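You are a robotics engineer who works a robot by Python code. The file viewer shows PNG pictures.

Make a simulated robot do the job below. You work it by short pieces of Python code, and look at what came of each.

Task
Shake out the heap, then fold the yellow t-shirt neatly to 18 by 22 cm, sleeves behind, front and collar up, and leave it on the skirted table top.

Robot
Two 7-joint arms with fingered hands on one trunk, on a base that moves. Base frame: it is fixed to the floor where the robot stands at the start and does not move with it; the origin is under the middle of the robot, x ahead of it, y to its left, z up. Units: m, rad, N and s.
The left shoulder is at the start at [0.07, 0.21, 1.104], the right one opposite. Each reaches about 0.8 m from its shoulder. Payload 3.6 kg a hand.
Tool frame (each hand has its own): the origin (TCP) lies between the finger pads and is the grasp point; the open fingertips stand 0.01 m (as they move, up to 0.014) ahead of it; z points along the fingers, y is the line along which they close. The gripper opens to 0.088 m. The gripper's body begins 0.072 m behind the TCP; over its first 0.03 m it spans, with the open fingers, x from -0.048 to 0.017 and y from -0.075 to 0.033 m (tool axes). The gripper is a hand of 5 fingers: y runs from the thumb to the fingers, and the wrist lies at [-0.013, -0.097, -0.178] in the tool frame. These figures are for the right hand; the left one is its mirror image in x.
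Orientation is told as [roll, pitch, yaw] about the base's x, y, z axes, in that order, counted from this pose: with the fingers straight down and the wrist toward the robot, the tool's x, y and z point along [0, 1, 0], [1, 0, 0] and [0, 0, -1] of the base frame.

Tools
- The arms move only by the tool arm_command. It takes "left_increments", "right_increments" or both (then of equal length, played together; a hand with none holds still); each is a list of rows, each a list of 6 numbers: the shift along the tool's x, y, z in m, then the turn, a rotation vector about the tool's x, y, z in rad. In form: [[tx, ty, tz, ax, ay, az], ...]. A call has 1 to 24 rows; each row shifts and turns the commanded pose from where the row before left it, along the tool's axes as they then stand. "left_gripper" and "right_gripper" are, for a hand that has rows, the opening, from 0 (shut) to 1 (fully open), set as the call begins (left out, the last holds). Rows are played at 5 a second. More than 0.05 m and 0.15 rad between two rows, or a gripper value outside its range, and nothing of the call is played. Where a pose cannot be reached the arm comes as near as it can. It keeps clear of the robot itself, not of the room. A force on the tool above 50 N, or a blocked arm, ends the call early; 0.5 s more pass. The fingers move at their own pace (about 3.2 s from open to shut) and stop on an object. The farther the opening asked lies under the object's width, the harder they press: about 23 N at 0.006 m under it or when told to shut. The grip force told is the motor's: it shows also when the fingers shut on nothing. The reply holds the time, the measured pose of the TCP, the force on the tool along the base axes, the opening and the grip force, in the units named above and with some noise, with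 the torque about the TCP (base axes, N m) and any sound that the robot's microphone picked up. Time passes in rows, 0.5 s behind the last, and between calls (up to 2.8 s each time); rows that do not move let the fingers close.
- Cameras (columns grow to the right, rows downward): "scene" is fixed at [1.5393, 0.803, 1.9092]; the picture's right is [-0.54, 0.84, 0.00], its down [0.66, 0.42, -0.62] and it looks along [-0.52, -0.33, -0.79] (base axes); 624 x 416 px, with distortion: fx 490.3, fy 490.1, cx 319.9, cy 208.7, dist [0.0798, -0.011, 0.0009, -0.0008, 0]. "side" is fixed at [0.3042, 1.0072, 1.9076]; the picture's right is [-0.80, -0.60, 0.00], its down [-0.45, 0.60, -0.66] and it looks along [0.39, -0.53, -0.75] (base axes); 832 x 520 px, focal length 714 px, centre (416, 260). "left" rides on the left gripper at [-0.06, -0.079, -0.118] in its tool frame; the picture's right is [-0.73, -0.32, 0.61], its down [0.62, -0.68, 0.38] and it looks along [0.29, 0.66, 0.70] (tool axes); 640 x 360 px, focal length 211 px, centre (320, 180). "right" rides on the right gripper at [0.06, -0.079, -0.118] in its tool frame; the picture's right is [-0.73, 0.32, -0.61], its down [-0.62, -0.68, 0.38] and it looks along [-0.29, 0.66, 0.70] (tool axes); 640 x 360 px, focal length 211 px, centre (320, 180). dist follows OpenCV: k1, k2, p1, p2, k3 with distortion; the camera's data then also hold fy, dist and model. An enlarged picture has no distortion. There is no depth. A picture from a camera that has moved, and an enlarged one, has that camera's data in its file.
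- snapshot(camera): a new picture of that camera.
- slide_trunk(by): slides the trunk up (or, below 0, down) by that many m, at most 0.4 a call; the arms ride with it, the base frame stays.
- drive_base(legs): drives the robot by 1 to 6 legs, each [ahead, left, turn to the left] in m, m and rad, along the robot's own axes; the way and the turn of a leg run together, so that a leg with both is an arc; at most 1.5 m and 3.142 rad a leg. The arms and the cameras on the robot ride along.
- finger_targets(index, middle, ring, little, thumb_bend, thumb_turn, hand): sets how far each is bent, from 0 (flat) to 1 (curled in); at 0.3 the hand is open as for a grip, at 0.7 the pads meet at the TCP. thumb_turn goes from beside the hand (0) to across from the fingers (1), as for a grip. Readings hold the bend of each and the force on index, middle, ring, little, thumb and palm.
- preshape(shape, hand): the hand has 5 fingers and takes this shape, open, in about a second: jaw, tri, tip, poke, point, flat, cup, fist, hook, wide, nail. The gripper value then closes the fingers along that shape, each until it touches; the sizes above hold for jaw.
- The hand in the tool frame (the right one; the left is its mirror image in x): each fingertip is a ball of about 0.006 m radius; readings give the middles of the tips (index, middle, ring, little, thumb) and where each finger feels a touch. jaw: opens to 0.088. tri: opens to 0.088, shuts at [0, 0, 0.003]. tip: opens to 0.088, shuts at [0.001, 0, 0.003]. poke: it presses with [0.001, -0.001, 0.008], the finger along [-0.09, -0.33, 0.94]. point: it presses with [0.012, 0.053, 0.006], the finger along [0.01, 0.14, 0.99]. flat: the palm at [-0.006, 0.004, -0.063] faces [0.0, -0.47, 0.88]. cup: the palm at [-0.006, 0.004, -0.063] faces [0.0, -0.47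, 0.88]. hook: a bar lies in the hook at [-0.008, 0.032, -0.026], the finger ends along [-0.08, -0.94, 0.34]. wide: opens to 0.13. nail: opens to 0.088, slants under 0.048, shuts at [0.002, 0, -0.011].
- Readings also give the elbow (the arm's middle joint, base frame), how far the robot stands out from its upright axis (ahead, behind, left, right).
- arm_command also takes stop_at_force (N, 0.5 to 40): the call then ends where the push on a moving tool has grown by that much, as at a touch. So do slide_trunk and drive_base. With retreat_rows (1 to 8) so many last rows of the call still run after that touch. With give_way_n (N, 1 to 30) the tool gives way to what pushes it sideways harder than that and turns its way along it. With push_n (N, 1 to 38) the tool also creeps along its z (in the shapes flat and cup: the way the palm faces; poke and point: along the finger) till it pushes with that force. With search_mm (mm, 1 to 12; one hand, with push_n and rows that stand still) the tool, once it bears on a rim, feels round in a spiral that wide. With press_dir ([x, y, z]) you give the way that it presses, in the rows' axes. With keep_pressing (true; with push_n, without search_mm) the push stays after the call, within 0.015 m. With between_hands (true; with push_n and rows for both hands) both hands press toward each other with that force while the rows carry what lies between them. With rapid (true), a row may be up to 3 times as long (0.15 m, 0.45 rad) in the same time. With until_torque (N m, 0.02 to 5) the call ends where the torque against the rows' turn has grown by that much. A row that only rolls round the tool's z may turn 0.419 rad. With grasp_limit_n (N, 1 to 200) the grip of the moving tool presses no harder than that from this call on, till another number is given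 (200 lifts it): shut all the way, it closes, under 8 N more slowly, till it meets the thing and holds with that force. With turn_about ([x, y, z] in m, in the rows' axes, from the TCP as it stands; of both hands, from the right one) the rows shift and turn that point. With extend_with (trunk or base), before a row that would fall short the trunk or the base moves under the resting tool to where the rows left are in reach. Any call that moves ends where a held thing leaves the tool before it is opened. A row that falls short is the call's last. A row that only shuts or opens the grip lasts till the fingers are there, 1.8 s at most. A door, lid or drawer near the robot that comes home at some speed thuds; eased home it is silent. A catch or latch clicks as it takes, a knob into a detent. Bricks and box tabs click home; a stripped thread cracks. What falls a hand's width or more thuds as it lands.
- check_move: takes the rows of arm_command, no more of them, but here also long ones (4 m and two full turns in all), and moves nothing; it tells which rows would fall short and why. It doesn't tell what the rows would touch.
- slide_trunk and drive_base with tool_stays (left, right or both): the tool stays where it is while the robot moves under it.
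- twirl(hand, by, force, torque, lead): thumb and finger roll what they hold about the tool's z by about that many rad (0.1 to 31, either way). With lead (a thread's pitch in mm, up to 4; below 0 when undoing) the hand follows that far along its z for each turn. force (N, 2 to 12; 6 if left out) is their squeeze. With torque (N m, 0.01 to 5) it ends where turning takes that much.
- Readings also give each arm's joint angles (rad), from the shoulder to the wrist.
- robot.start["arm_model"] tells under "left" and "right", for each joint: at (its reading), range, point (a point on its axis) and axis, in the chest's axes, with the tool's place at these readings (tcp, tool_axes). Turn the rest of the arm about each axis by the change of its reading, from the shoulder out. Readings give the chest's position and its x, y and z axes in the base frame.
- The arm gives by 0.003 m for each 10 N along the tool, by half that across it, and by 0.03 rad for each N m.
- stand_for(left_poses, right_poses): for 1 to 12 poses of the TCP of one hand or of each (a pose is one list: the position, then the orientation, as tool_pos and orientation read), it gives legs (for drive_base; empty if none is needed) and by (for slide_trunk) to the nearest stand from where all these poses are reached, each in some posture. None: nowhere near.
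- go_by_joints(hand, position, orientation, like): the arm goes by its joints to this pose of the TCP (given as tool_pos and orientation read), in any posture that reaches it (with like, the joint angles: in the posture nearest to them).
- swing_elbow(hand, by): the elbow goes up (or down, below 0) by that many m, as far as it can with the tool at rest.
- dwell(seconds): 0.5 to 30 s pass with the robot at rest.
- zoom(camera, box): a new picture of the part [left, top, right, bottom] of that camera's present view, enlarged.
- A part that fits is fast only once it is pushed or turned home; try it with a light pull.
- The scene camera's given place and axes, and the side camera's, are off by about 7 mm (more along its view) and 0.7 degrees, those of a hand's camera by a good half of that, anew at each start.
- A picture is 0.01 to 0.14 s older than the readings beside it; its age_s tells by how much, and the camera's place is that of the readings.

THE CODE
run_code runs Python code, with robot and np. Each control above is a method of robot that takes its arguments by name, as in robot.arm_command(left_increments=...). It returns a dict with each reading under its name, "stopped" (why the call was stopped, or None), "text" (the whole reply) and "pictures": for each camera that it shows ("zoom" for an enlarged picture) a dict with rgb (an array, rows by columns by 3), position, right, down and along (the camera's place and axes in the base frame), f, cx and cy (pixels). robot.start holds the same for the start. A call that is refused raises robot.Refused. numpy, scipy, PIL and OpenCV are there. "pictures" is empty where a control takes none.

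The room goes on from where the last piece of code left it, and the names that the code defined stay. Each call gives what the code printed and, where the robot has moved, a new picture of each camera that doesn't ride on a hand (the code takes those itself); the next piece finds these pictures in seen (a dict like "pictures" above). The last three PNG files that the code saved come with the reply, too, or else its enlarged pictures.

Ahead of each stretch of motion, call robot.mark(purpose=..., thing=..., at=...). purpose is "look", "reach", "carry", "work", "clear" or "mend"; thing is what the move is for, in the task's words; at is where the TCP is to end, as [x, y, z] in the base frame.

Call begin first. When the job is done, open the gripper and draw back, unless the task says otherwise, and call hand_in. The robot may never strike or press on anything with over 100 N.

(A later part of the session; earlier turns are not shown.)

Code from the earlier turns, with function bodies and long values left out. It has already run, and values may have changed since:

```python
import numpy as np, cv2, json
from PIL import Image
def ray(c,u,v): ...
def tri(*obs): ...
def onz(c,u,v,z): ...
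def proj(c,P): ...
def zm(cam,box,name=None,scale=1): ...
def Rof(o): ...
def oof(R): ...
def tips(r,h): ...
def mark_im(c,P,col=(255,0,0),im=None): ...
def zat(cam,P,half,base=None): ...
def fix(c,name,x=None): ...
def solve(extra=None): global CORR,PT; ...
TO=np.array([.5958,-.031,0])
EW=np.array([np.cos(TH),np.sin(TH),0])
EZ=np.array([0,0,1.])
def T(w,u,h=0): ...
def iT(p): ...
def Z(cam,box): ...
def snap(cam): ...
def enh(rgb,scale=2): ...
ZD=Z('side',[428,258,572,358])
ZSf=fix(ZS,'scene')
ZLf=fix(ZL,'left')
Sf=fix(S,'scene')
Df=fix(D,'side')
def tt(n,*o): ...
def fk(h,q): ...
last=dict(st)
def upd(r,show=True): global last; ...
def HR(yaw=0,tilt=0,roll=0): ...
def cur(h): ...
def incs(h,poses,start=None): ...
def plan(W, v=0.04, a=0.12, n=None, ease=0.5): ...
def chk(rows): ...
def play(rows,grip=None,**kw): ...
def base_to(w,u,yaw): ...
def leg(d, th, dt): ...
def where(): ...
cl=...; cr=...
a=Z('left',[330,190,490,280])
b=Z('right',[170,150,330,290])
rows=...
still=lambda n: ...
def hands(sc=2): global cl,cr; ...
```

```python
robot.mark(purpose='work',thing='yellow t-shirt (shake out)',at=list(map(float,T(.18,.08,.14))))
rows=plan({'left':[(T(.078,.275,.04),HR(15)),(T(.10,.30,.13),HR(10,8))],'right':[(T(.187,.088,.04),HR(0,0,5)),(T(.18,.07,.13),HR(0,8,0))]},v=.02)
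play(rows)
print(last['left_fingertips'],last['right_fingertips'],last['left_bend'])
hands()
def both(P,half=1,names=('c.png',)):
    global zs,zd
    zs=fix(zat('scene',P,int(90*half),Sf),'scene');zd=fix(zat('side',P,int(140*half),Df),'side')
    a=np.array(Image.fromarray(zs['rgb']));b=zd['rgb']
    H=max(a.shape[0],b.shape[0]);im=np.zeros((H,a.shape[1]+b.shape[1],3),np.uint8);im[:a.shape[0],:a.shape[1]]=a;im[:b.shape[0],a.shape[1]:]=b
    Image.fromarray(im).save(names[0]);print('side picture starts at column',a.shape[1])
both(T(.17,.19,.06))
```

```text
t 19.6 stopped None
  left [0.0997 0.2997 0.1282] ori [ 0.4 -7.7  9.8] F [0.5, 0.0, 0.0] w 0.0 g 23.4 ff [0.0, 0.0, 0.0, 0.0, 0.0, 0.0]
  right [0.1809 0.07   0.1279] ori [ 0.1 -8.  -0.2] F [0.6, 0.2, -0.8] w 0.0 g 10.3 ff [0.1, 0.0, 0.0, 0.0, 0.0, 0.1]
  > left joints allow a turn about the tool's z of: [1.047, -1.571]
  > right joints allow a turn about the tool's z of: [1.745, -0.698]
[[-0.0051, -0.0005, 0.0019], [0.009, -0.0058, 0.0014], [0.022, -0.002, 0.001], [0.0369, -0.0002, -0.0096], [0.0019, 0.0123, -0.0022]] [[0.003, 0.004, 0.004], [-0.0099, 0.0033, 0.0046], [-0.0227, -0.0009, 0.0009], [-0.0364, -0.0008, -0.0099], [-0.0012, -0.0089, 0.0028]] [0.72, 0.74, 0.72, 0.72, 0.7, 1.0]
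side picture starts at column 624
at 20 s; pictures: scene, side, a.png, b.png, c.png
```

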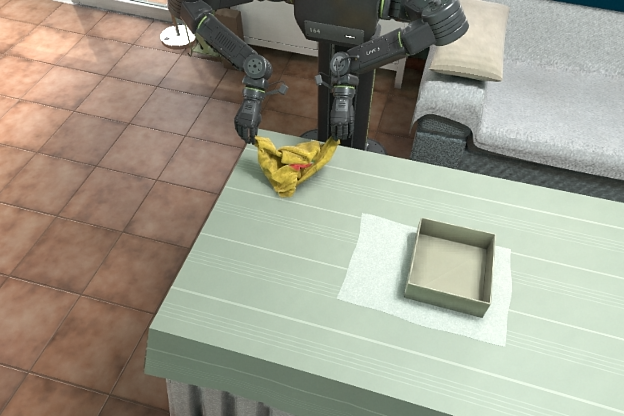

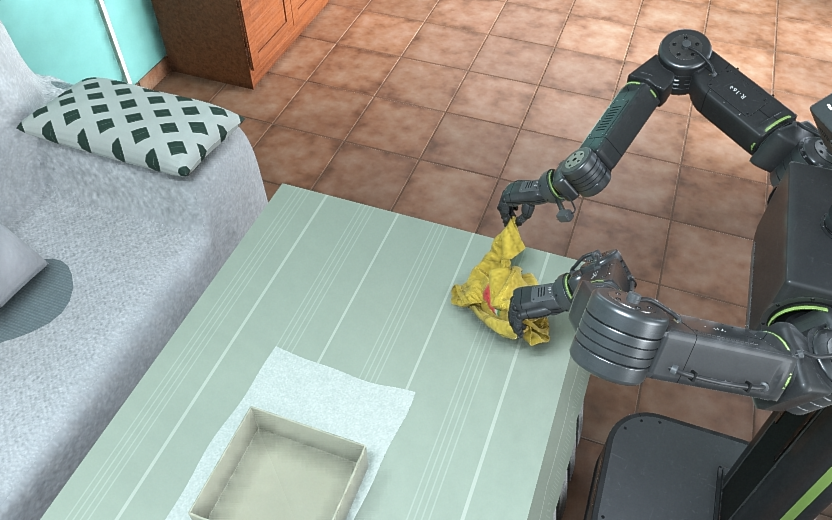

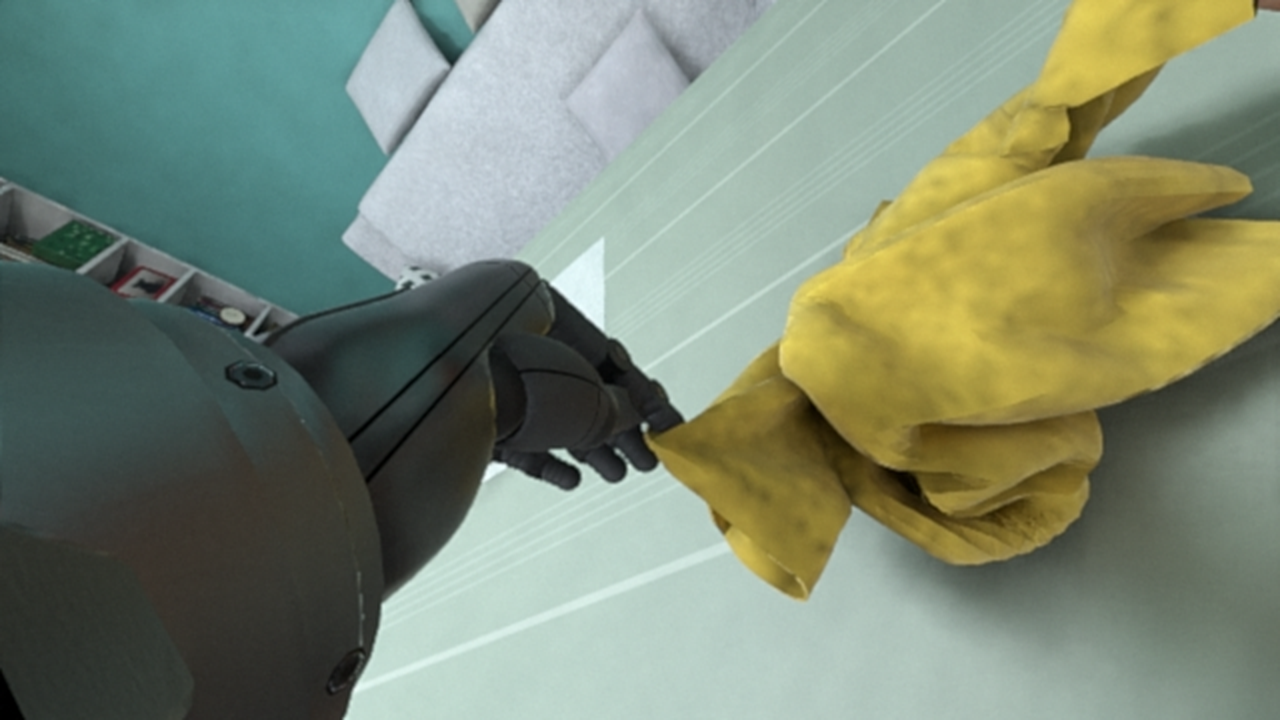

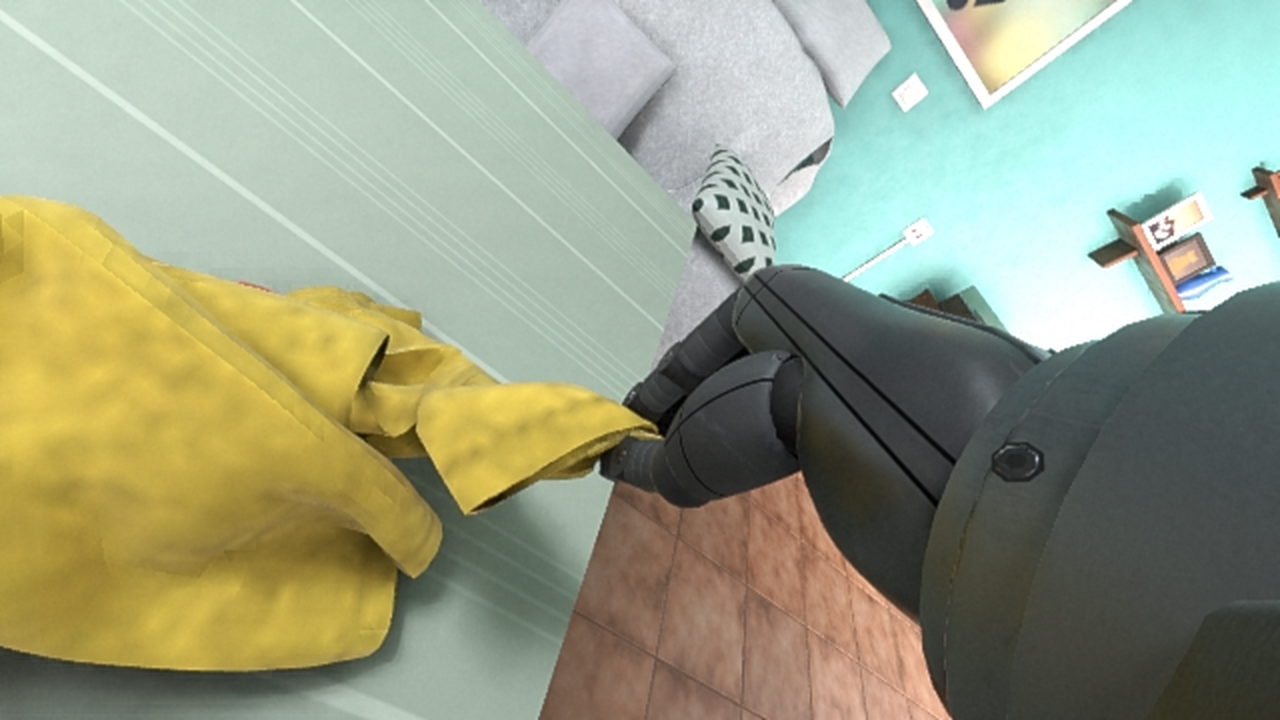

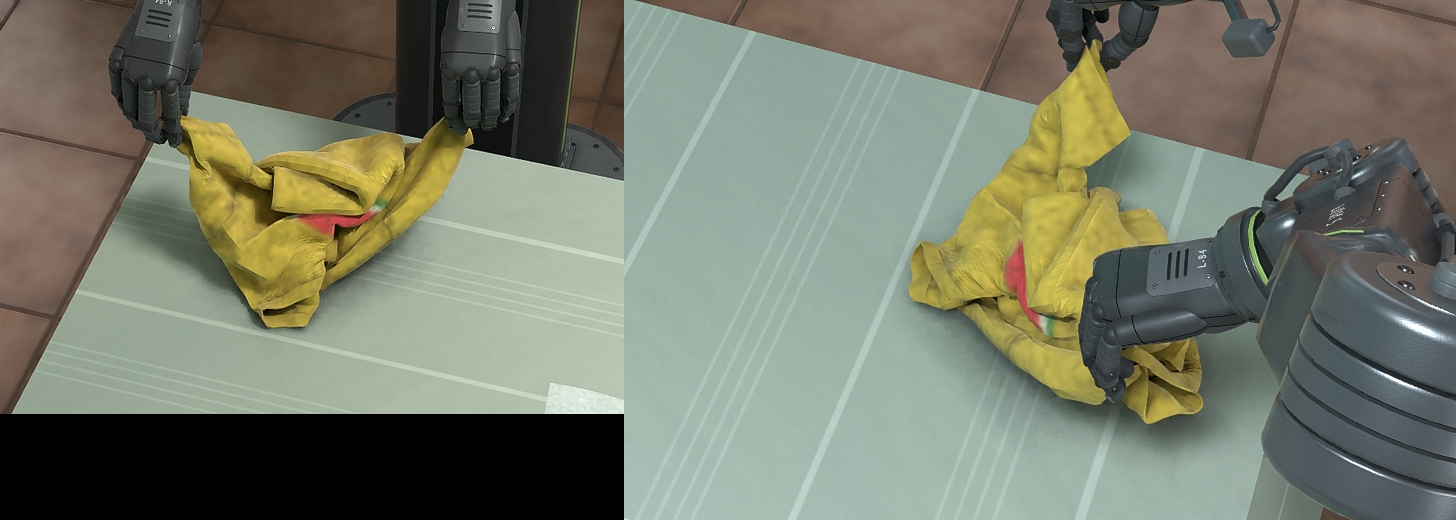

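```python
robot.mark(purpose='work',thing='yellow t-shirt (shake out)',at=list(map(float,T(.33,.02,.27))))
rows=plan({'left':[(T(.22,.35,.18),HR(3,20)),(T(.33,.38,.27),HR(-5,35))],'right':[(T(.25,.04,.18),HR(2,20)),(T(.33,.02,.27),HR(5,35))]},v=.025)
r=chk(rows)
if 'every row' in r['text']:
    play(rows);hands();both(T(.28,.2,.13),1.3)
```

```text
14 rows: every row is in reach
left fingertips at the last pose, as now bent (base frame): [[0.804, 0.423, 1.03], [0.797, 0.436, 1.028], [0.797, 0.45, 1.03], [0.79, 0.462, 1.04], [0.811, 0.432, 1.04]]
right fingertips at the last pose, as now bent (base frame): [[0.91, 0.088, 1.03], [0.914, 0.075, 1.03], [0.915, 0.061, 1.03], [0.914, 0.047, 1.039], [0.901, 0.08, 1.024]]
t 23.4 stopped None
  left [0.3294 0.3811 0.2706] ori [ -0.3 -35.3  -4.5] F [0.5, -0.3, 0.3] w 0.0 g 23.0 ff [0.0, 0.0, 0.1, 0.1, 0.0, 0.0]
  right [0.3301 0.0204 0.2703] ori [  0.2 -35.    5.1] F [-0.6, -0.3, -1.2] w 0.0 g 10.3 ff [0.0, 0.1, 0.0, 0.0, 0.0, 0.0]
  > left joints allow a turn about the tool's z of: [2.094, -2.094]
  > right joints allow a turn about the tool's z of: [2.094, -0.698]
side picture starts at column 624
at 25 s; pictures: scene, side, a.png, b.png, c.png
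```

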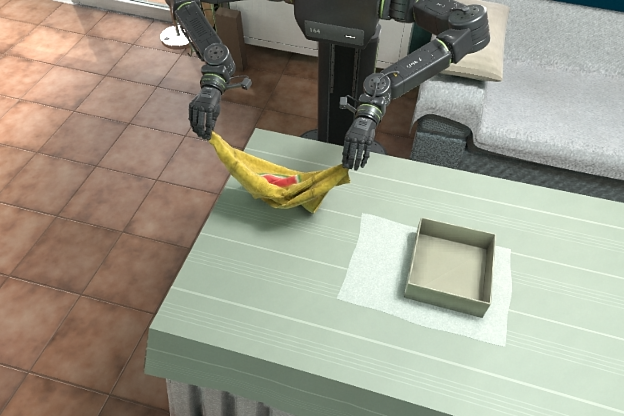

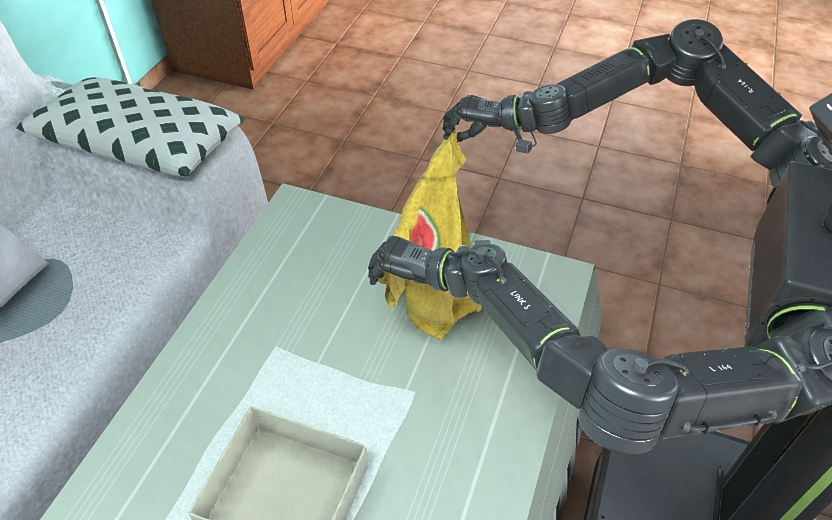

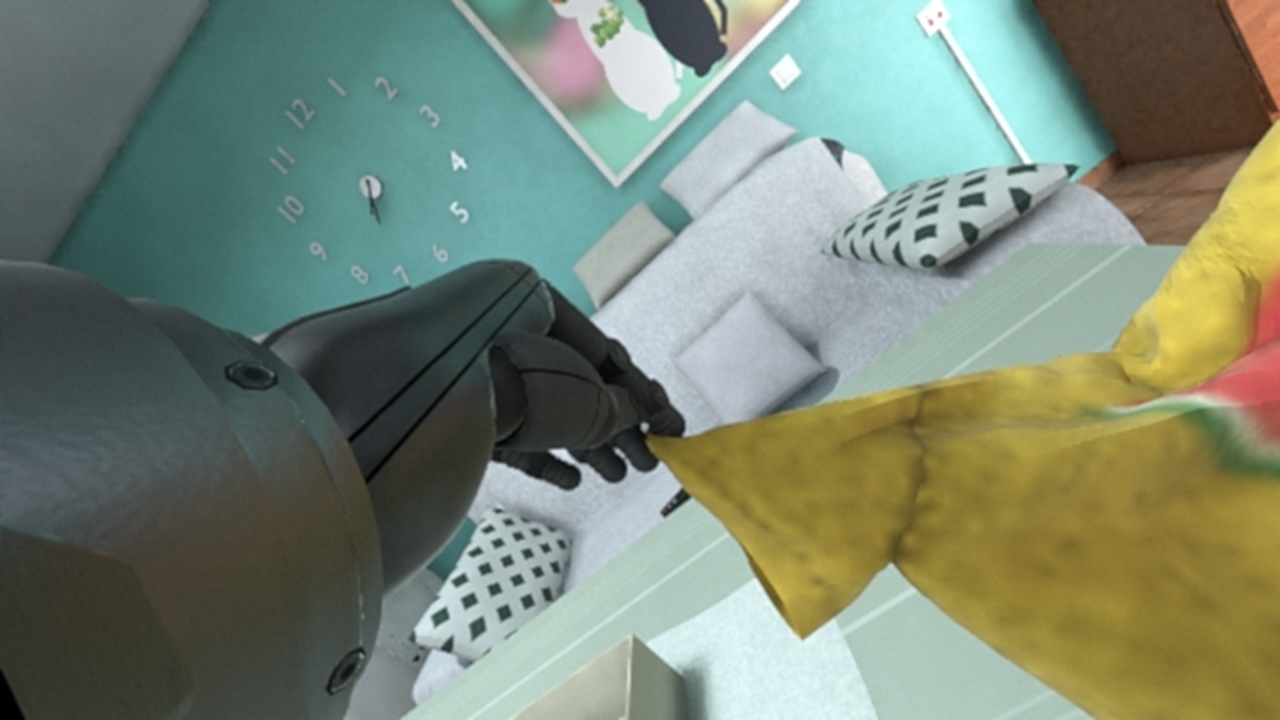

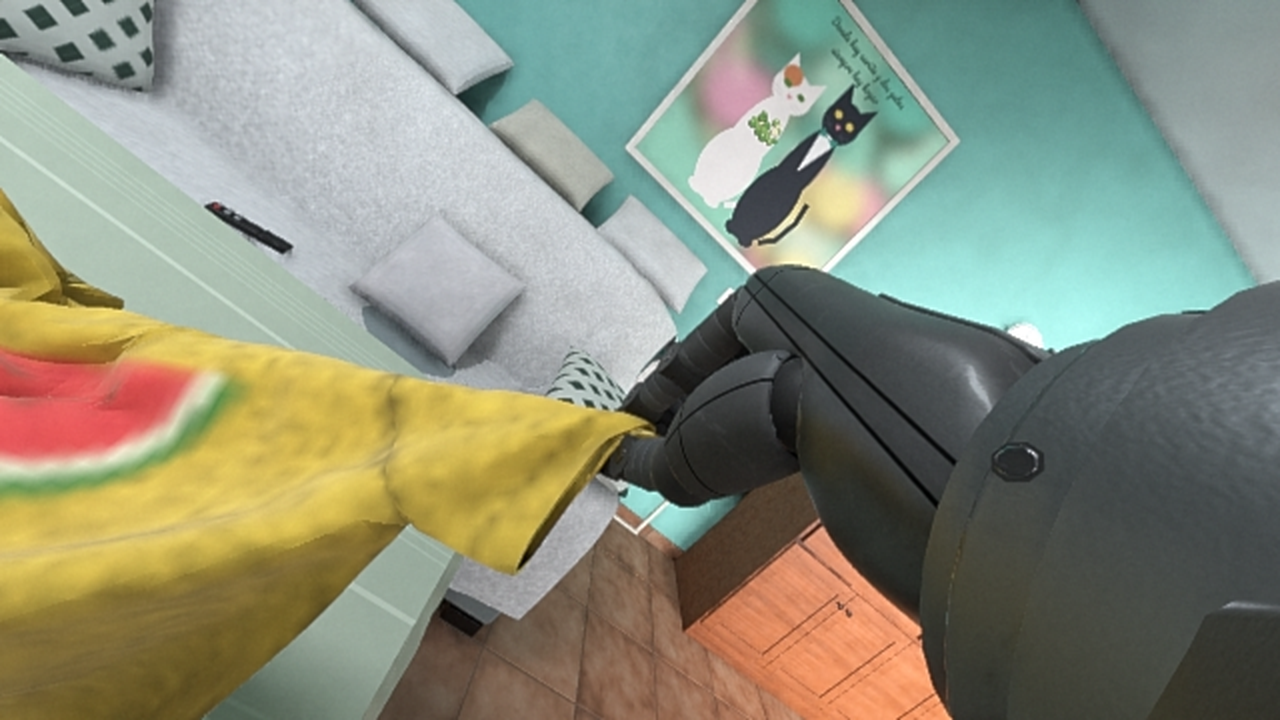

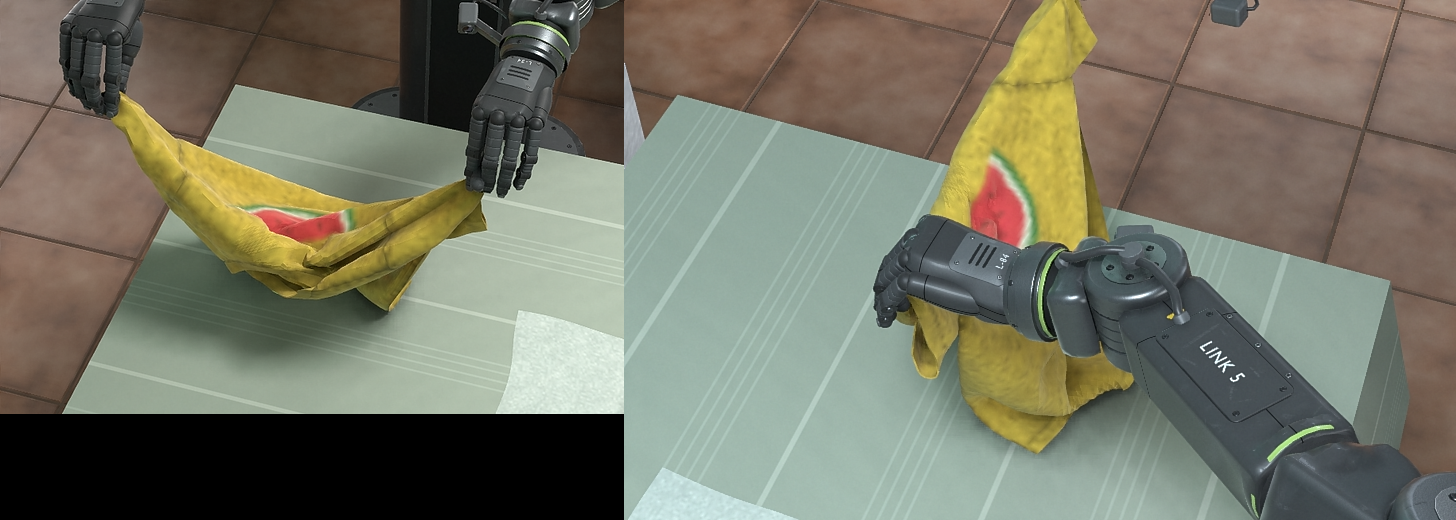

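```python
TZ=.759
robot.mark(purpose='work',thing='yellow t-shirt (shake out)',at=list(map(float,T(.33,.0,.54))))
rows=plan({'left':[(T(.33,.43,.33),HR(-10,40))],'right':[(T(.33,.0,.33),HR(10,40))]},v=.02)
r=chk(rows)
if 'every row' in r['text']:
    play(rows)
    r=upd(robot.slide_trunk(by=.19));where()
    hands();both(T(.33,.215,.3),1.5)
```

```text
5 rows: every row is in reach
left fingertips at the last pose, as now bent (base frame): [[0.79, 0.47, 1.087], [0.784, 0.484, 1.084], [0.786, 0.498, 1.087], [0.779, 0.51, 1.096], [0.798, 0.478, 1.099]]
right fingertips at the last pose, as now bent (base frame): [[0.916, 0.069, 1.089], [0.921, 0.057, 1.087], [0.922, 0.043, 1.087], [0.922, 0.028, 1.096], [0.909, 0.061, 1.081]]
t 27.0 stopped None
  left [0.33   0.4299 0.3295] ori [  0.  -40.2 -10.3] F [0.7, -0.4, 0.5] w 0.0 g 23.1 ff [0.0, 0.0, 0.0, 0.0, 0.1, 0.0]
  right [0.3305 0.0005 0.3298] ori [ -0.3 -39.8  10.2] F [-0.2, -0.4, -0.8] w 0.0 g 10.7 ff [0.1, 0.0, 0.1, 0.1, 0.0, 0.0]
  > left joints allow a turn about the tool's z of: [1.92, -2.269]
  > right joints allow a turn about the tool's z of: [2.269, -1.047]
t 29.9 stopped None
  left [0.33   0.4299 0.5191] ori [ -0.1 -40.1 -10.3] F [0.9, -0.1, 0.5] w 0.0 g 23.2 ff [0.1, 0.1, 0.1, 0.0, 0.0, 0.0]
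  right [ 0.3306 -0.      0.5189] ori [ -0.3 -39.8  10.3] F [0.3, -0.8, -0.8] w 0.0 g 10.0 ff [0.0, 0.1, 0.0, 0.0, 0.1, 0.0]
base [-0.3724  0.2021] -0.3 chest z 1.2932 [-0.83, 0.11]
side picture starts at column 624
at 31 s; pictures: scene, side, a.png, b.png, c.png
```

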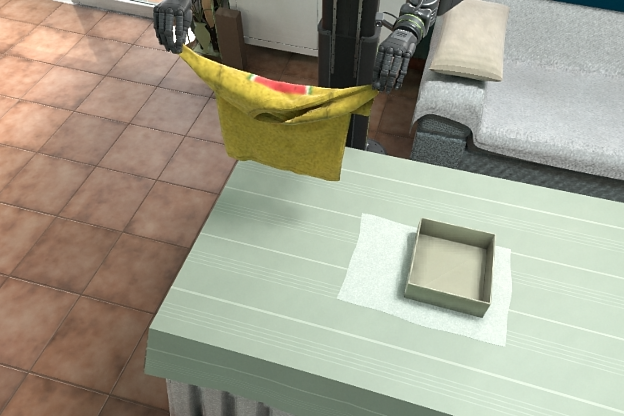

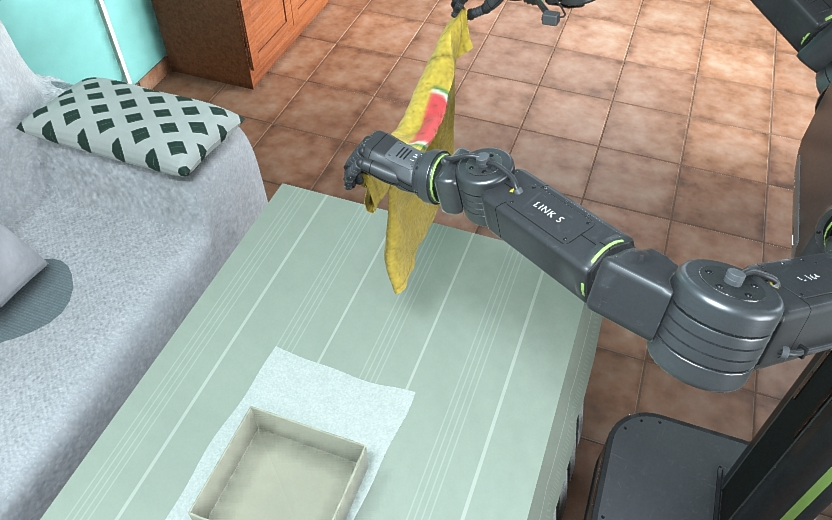

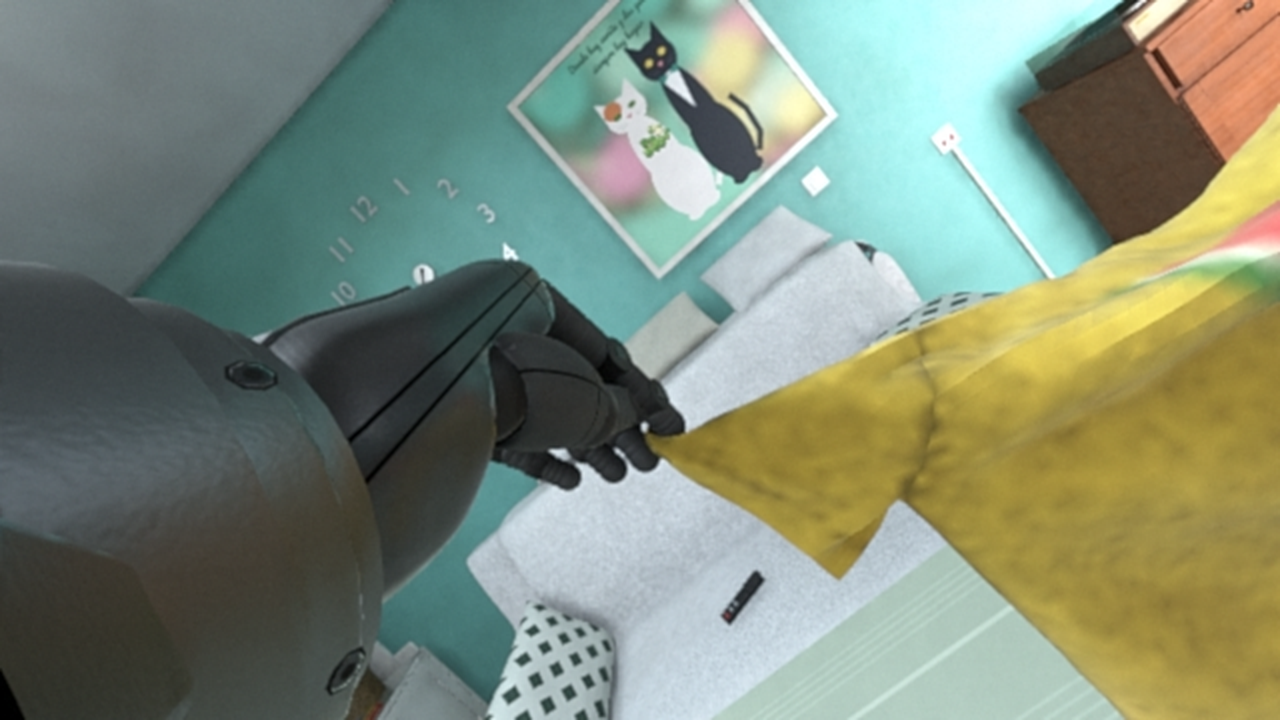

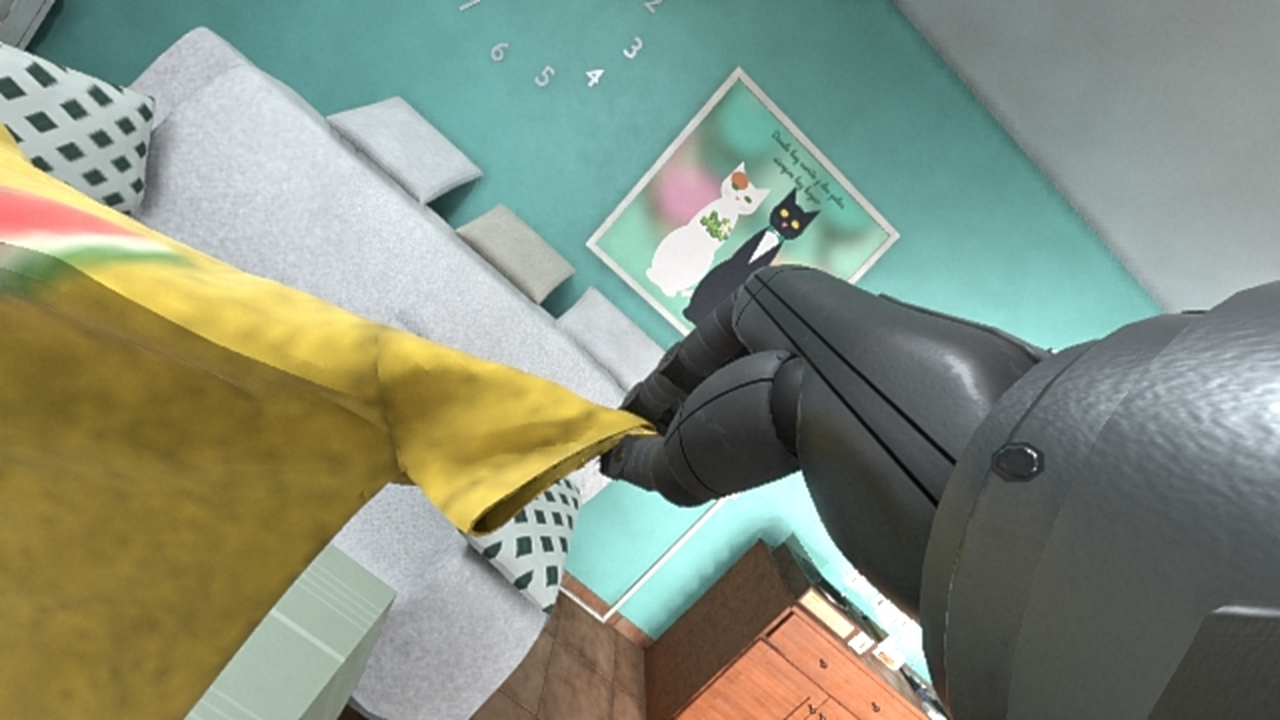

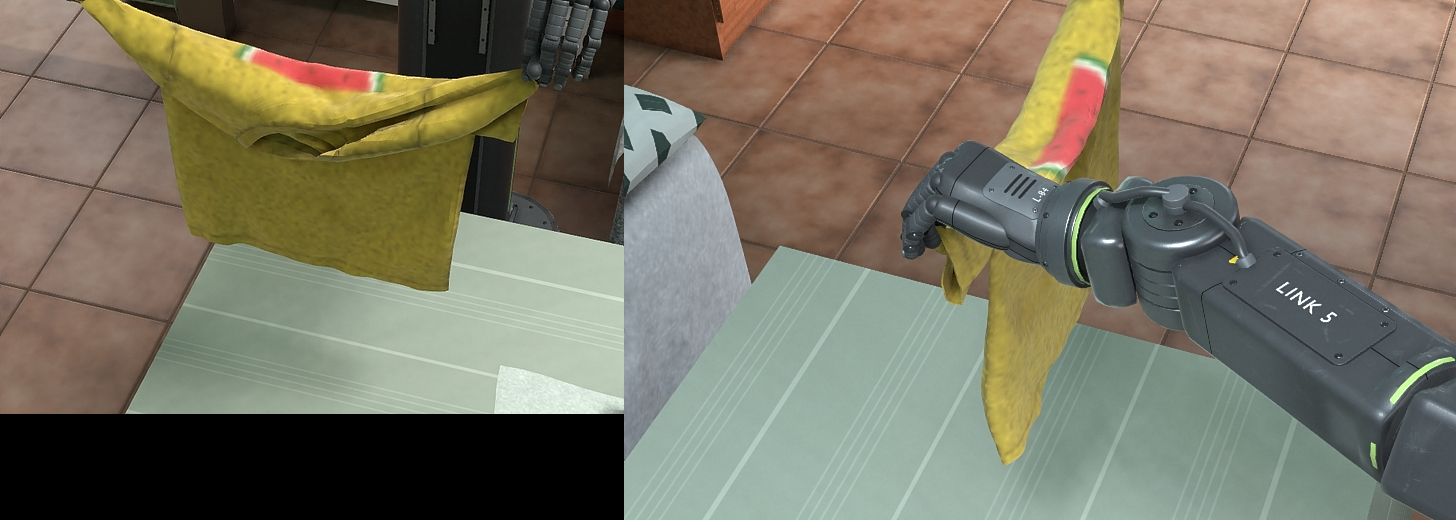

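```python
def onw(c,u,v,w):
    o,d=ray(c,u,v);return o+d*(w-(o-TO)@EW)/(d@EW)
tt('hem L',(zs,448,291),(zd,1008-624,463))
for n,uv in [('hemL',(448,291)),('hemR',(191,235)),('pitR',(161,88)),('pitL',(474,135)),('top',(310,58)),('cuffL',(517,143))]:
    print(n,iT(onw(zs,*uv,.33)))
a=Z('scene',[170,35,400,190]);enh(a['rgb']).save('a.png')
a=Z('scene',[215,60,375,150]);enh(a['rgb']).save('b.png')
```

```text
hem L [0.3097 0.3605 0.1915] [0.0025, 0.0025]
hemL [0.33   0.3664 0.2129]
hemR [0.33   0.0658 0.2123]
pitR [0.33   0.0639 0.4201]
pitL [0.33   0.3811 0.4383]
top [0.33   0.2229 0.4911]
cuffL [0.33   0.422  0.4388]
at 31 s; pictures: a.png, b.png
```

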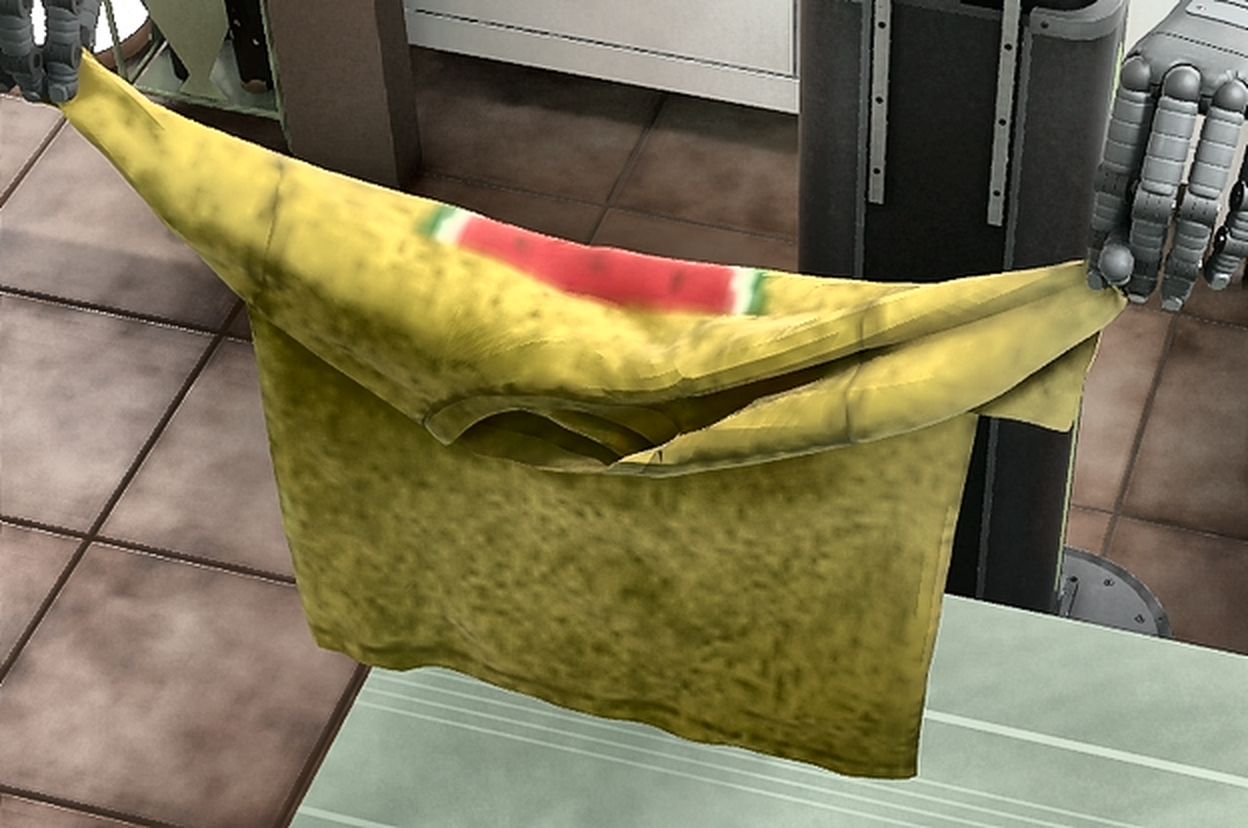

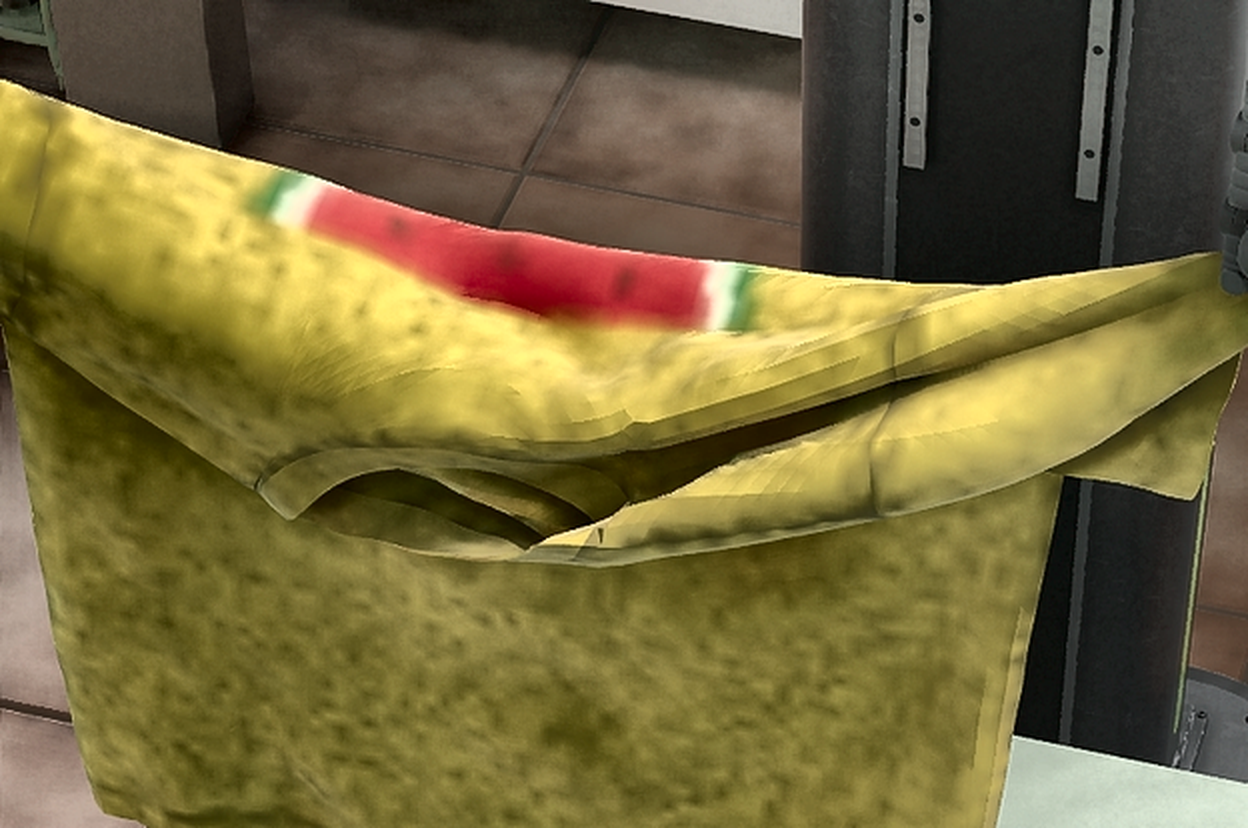

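```python
robot.mark(purpose='work',thing='yellow t-shirt (shake out)',at=list(map(float,T(.33,.0,.52))))
dz=[(0,.04),(0,.04),(.012,-.05),(.012,-.05),(0,.04),(0,.04),(.012,-.05),(.012,-.05),(0,.04),(0,.04),(.012,-.05),(.012,-.05),(.012,0)]
rows={}
for h in ('left','right'):
    p,R=cur(h);rows[h]=incs(h,[(p+a*EW+b*EZ,R) for a,b in dz])
r=chk(rows)
if 'every row' in r['text']:
    play(rows,rapid=True)
    both(T(.33,.215,.3),1.5)
```

```text
13 rows: every row is in reach
left fingertips at the last pose, as now bent (base frame): [[0.802, 0.474, 1.277], [0.796, 0.487, 1.274], [0.798, 0.501, 1.277], [0.791, 0.513, 1.287], [0.809, 0.481, 1.289]]
right fingertips at the last pose, as now bent (base frame): [[0.928, 0.072, 1.279], [0.932, 0.06, 1.277], [0.934, 0.046, 1.277], [0.934, 0.032, 1.286], [0.92, 0.064, 1.271]]
t 34.7 stopped None
  left [0.3393 0.4291 0.5211] ori [  0.  -40.2 -10.3] F [0.7, -0.4, 0.6] w 0.0 g 23.0 ff [0.0, 0.1, 0.0, 0.0, 0.0, 0.1]
  right [ 3.393e-01 -5.000e-04  5.212e-01] ori [ -0.3 -39.8  10.2] F [0.3, -0.4, -0.3] w 0.0 g 9.9 ff [0.1, 0.0, 0.0, 0.0, 0.0, 0.0]
  > left joints allow a turn about the tool's z of: [1.745, -2.269]
  > right joints allow a turn about the tool's z of: [2.269, -0.524]
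side picture starts at column 624
at 35 s; pictures: scene, side, c.png
```

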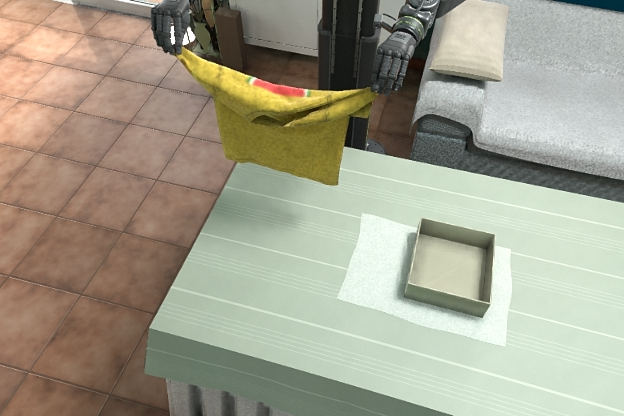

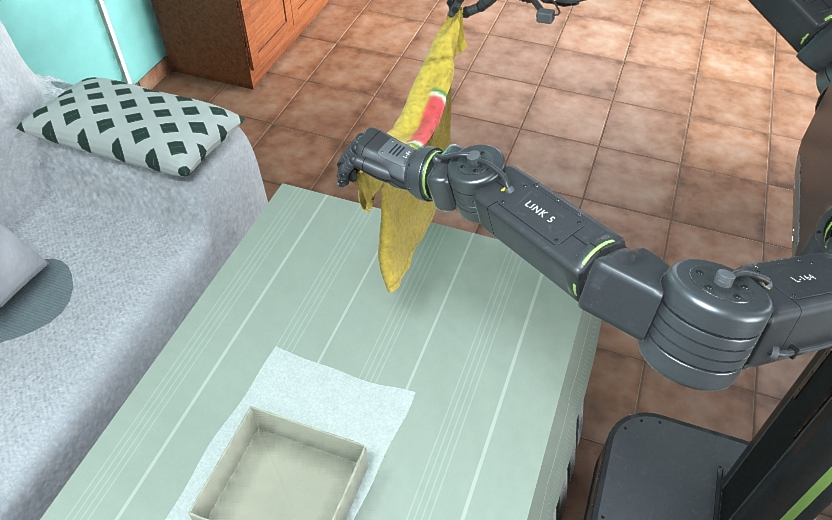

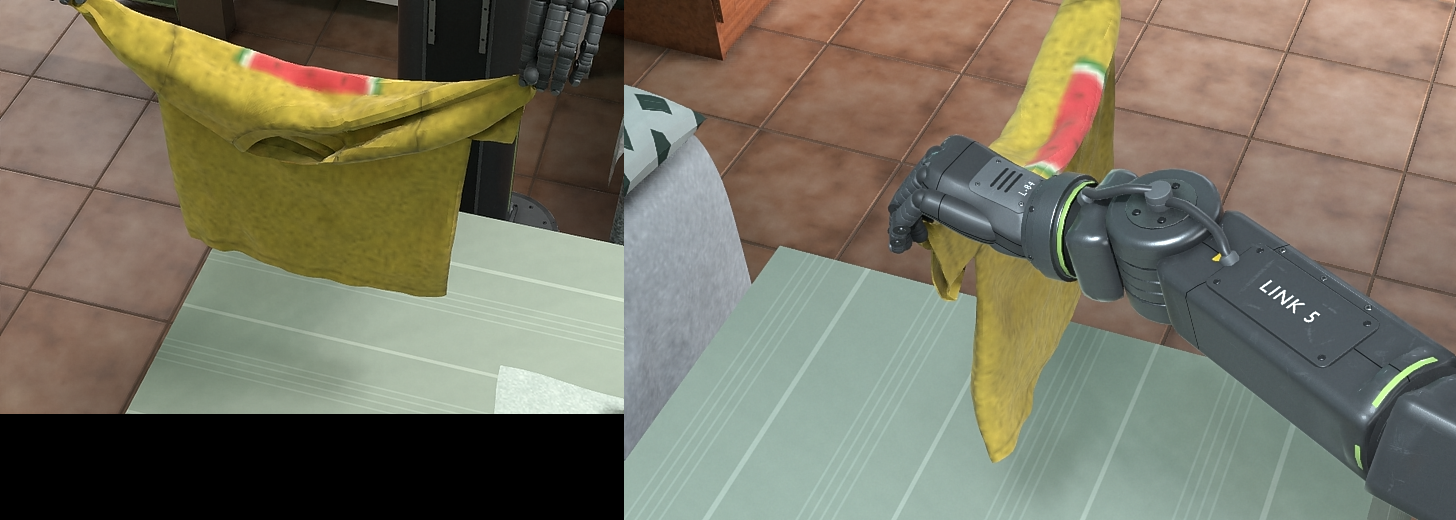

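```python
rows=plan({'left':[(T(.475,.432,.50),HR(-8,58))],'right':[(T(.475,-.002,.50),HR(8,58))]},v=.025)
r=chk(rows)
if 'every row' in r['text']:
    robot.mark(purpose='carry',thing='yellow t-shirt',at=list(map(float,T(.475,.0,.335))))
    play(rows)
    r=upd(robot.slide_trunk(by=-.16));where()
    both(T(.47,.215,.17),1.5)
```

```text
7 rows: every row is in reach
left fingertips at the last pose, as now bent (base frame): [[0.932, 0.515, 1.255], [0.926, 0.529, 1.252], [0.926, 0.543, 1.255], [0.916, 0.554, 1.263], [0.934, 0.523, 1.27]]
right fingertips at the last pose, as now bent (base frame): [[1.055, 0.11, 1.258], [1.061, 0.096, 1.257], [1.064, 0.083, 1.256], [1.061, 0.067, 1.263], [1.053, 0.101, 1.248]]
t 39.1 stopped None
  left [0.4778 0.4326 0.4984] ori [ -0.1 -57.7  -8. ] F [1.1, -0.3, 0.2] w 0.0 g 23.1 ff [0.0, 0.0, 0.1, 0.1, 0.0, 0.0]
  right [ 0.478  -0.0016  0.4984] ori [  0.  -58.1   7.9] F [-0.5, -0.3, -0.6] w 0.0 g 10.2 ff [0.0, 0.0, 0.0, 0.0, 0.0, 0.0]
  > left joints allow a turn about the tool's z of: [0.349, -1.396]
  > right joints allow a turn about the tool's z of: [0.0, 0.0]
t 41.8 stopped None
  left [0.4776 0.4324 0.339 ] ori [ -0.1 -57.8  -8. ] F [1.0, -0.4, 0.8] w 0.0 g 23.0 ff [0.0, 0.1, 0.0, 0.0, 0.0, 0.0]
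  right [ 0.4777 -0.0021  0.3392] ori [  0.  -58.1   7.9] F [-0.3, -1.1, -0.2] w 0.0 g 10.2 ff [0.0, 0.1, 0.0, 0.0, 0.0, 0.0]
base [-0.3724  0.2021] -0.3 chest z 1.1328 [-0.67, 0.27]
side picture starts at column 624
at 42 s; pictures: scene, side, c.png
```

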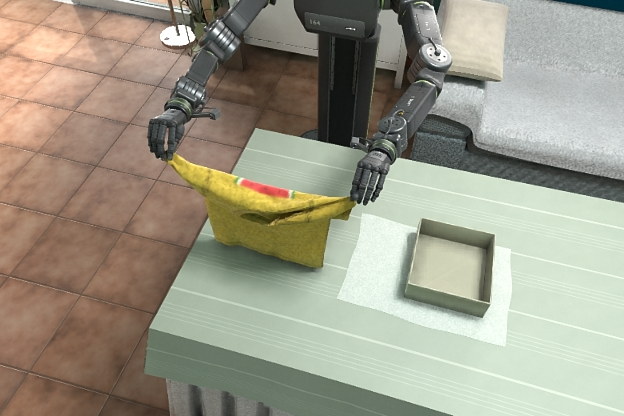

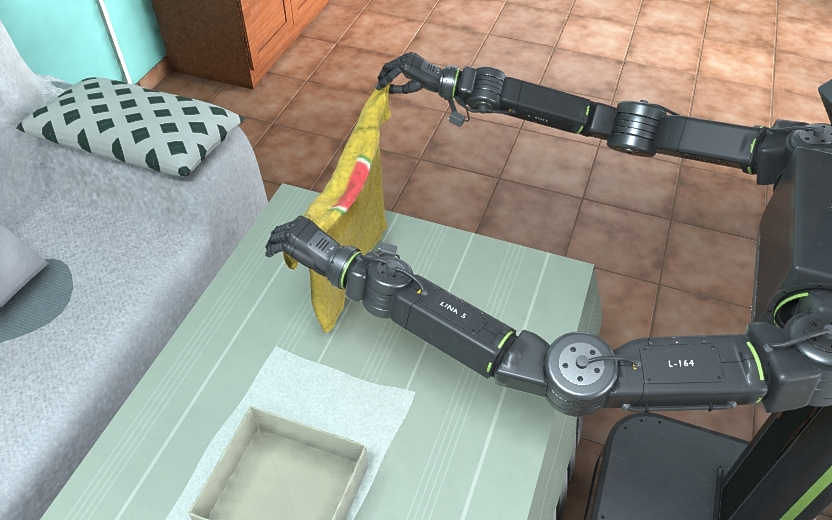

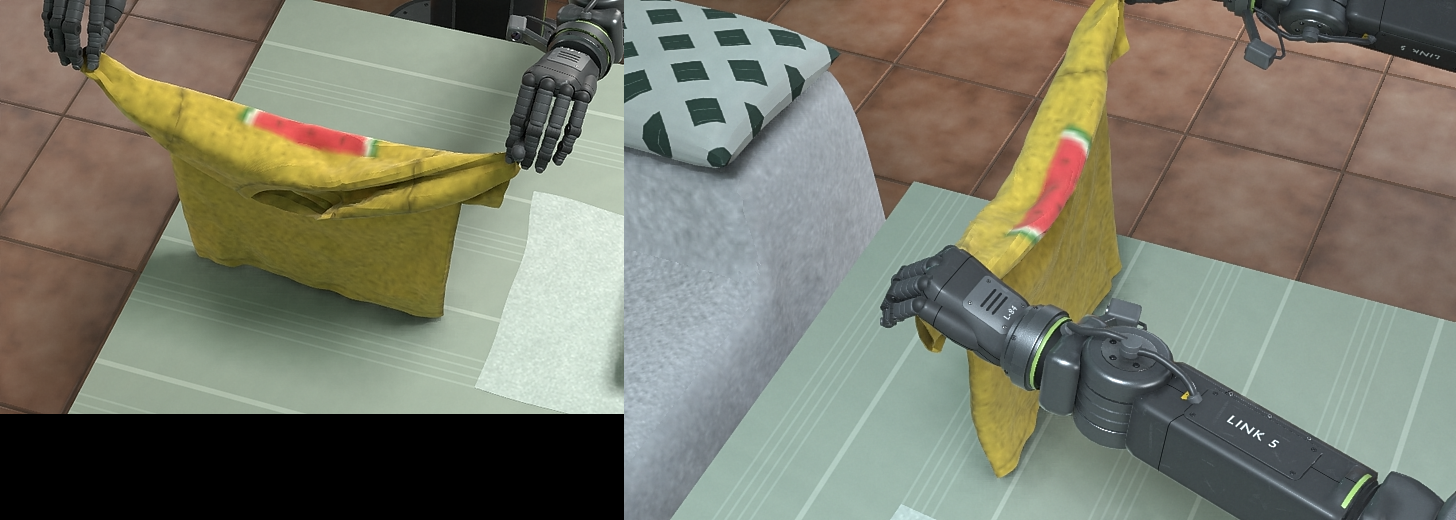

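```python
path=[(.462,.315,56),(.39,.245,46),(.275,.135,30),(.19,.055,18),(.15,.022,12)]
rows=plan({'left':[(T(w,.433+.001*i,h),HR(-8,t)) for i,(w,h,t) in enumerate(path)],'right':[(T(w,-.003-.001*i,h),HR(8,t)) for i,(w,h,t) in enumerate(path)]},v=.025,ease=.4)
r=chk(rows)
if 'every row' in r['text']:
    robot.mark(purpose='carry',thing='yellow t-shirt',at=list(map(float,T(.15,-.007,.022))))
    play(rows);hands();both(T(.28,.215,.0),1.5)
```

```text
22 rows: right hand would fall short: row 18 (row 18: joint 5 at its end (1 is at the shoulder); short by 0.01 m and 0.017 rad; another posture of the arm reaches the last pose; with extend_with the robot looks for a place from which the rows are in reach)
left fingertips at the last pose, as now bent (base frame): [[0.615, 0.425, 0.778], [0.608, 0.438, 0.778], [0.61, 0.453, 0.779], [0.607, 0.466, 0.79], [0.626, 0.434, 0.786]]
right fingertips at the last pose, as now bent (base frame): [[0.742, 0.013, 0.777], [0.747, -0.003, 0.778], [0.75, -0.015, 0.779], [0.754, -0.028, 0.79], [0.736, 0.002, 0.776]]
at 43 s; pictures: scene, side
```

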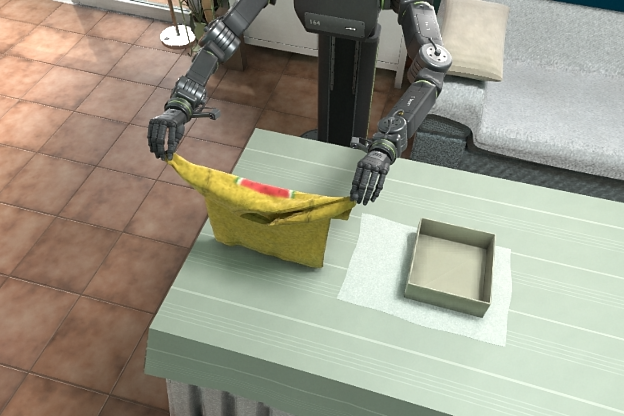

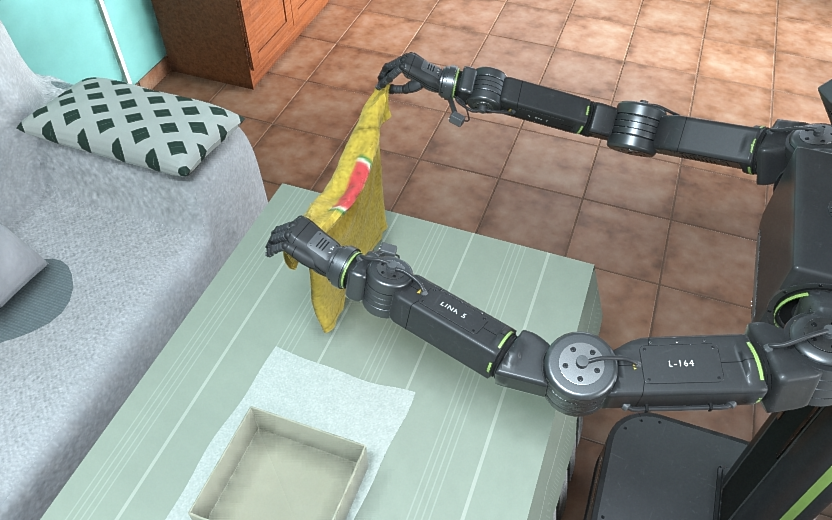

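```python
print(last['left_joint angles'],last['right_joint angles'],last['left_elbow'],last['right_elbow'])
def laypath(yr,tl,roll=0):
    return plan({'left':[(T(w,.433+.001*i,h),HR(-8,t)) for i,(w,h,t) in enumerate(path)],'right':[(T(w,-.003-.001*i,h),HR(yr[i],tl[i],roll*min(1,(i+1)/3))) for i,(w,h,t) in enumerate(path)]},v=.025,ease=.4)
for yr,tl,ro in [([8,8,8,8,8],[54,38,15,5,0],0),([8,15,25,25,25],[56,46,30,18,12],0),([5,0,-10,-15,-15],[56,46,30,18,12],0),([8]*5,[56,46,30,18,12],15),([8]*5,[56,46,30,18,12],-15),([8,12,18,20,20],[54,38,15,5,0],0)]:
    rows=laypath(yr,tl,ro);r=robot.check_move(left_increments=rows['left'],right_increments=rows['right']);print(yr,tl,ro,r['text'].split('\n')[0][:200])
```

```text
[1.438, 0.459, -1.285, 0.733, -0.475, -0.115, 1.787] [1.267, 0.3, -0.73, 0.749, -2.862, 0.166, -2.628] [0.434, 0.462, 1.103] [0.61, -0.116, 1.064]
[8, 8, 8, 8, 8] [54, 38, 15, 5, 0] 0 every row is in reach
[8, 15, 25, 25, 25] [56, 46, 30, 18, 12] 0 every row is in reach
[5, 0, -10, -15, -15] [56, 46, 30, 18, 12] 0 right hand would fall short: row 3, 4, 5, 6, 7, 8, 9, 10, 11, 12, 13, 14, 15, 16, 17, 18 (row 3: joint 5, 7 at its end (1 is at the shoulder); short by 0.008 m and 0.017 rad; another posture of the ar
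[8, 8, 8, 8, 8] [56, 46, 30, 18, 12] 15 every row is in reach
[8, 8, 8, 8, 8] [56, 46, 30, 18, 12] -15 right hand would fall short: row 2, 3, 4, 5, 6, 7, 8, 9, 10, 11, 12, 13, 14 (row 2: joint 5, 7 at its end (1 is at the shoulder); short by 0.011 m and 0.035 rad; another posture of the arm reaches the
[8, 12, 18, 20, 20] [54, 38, 15, 5, 0] 0 every row is in reach
at 43 s; pictures: scene, side
```

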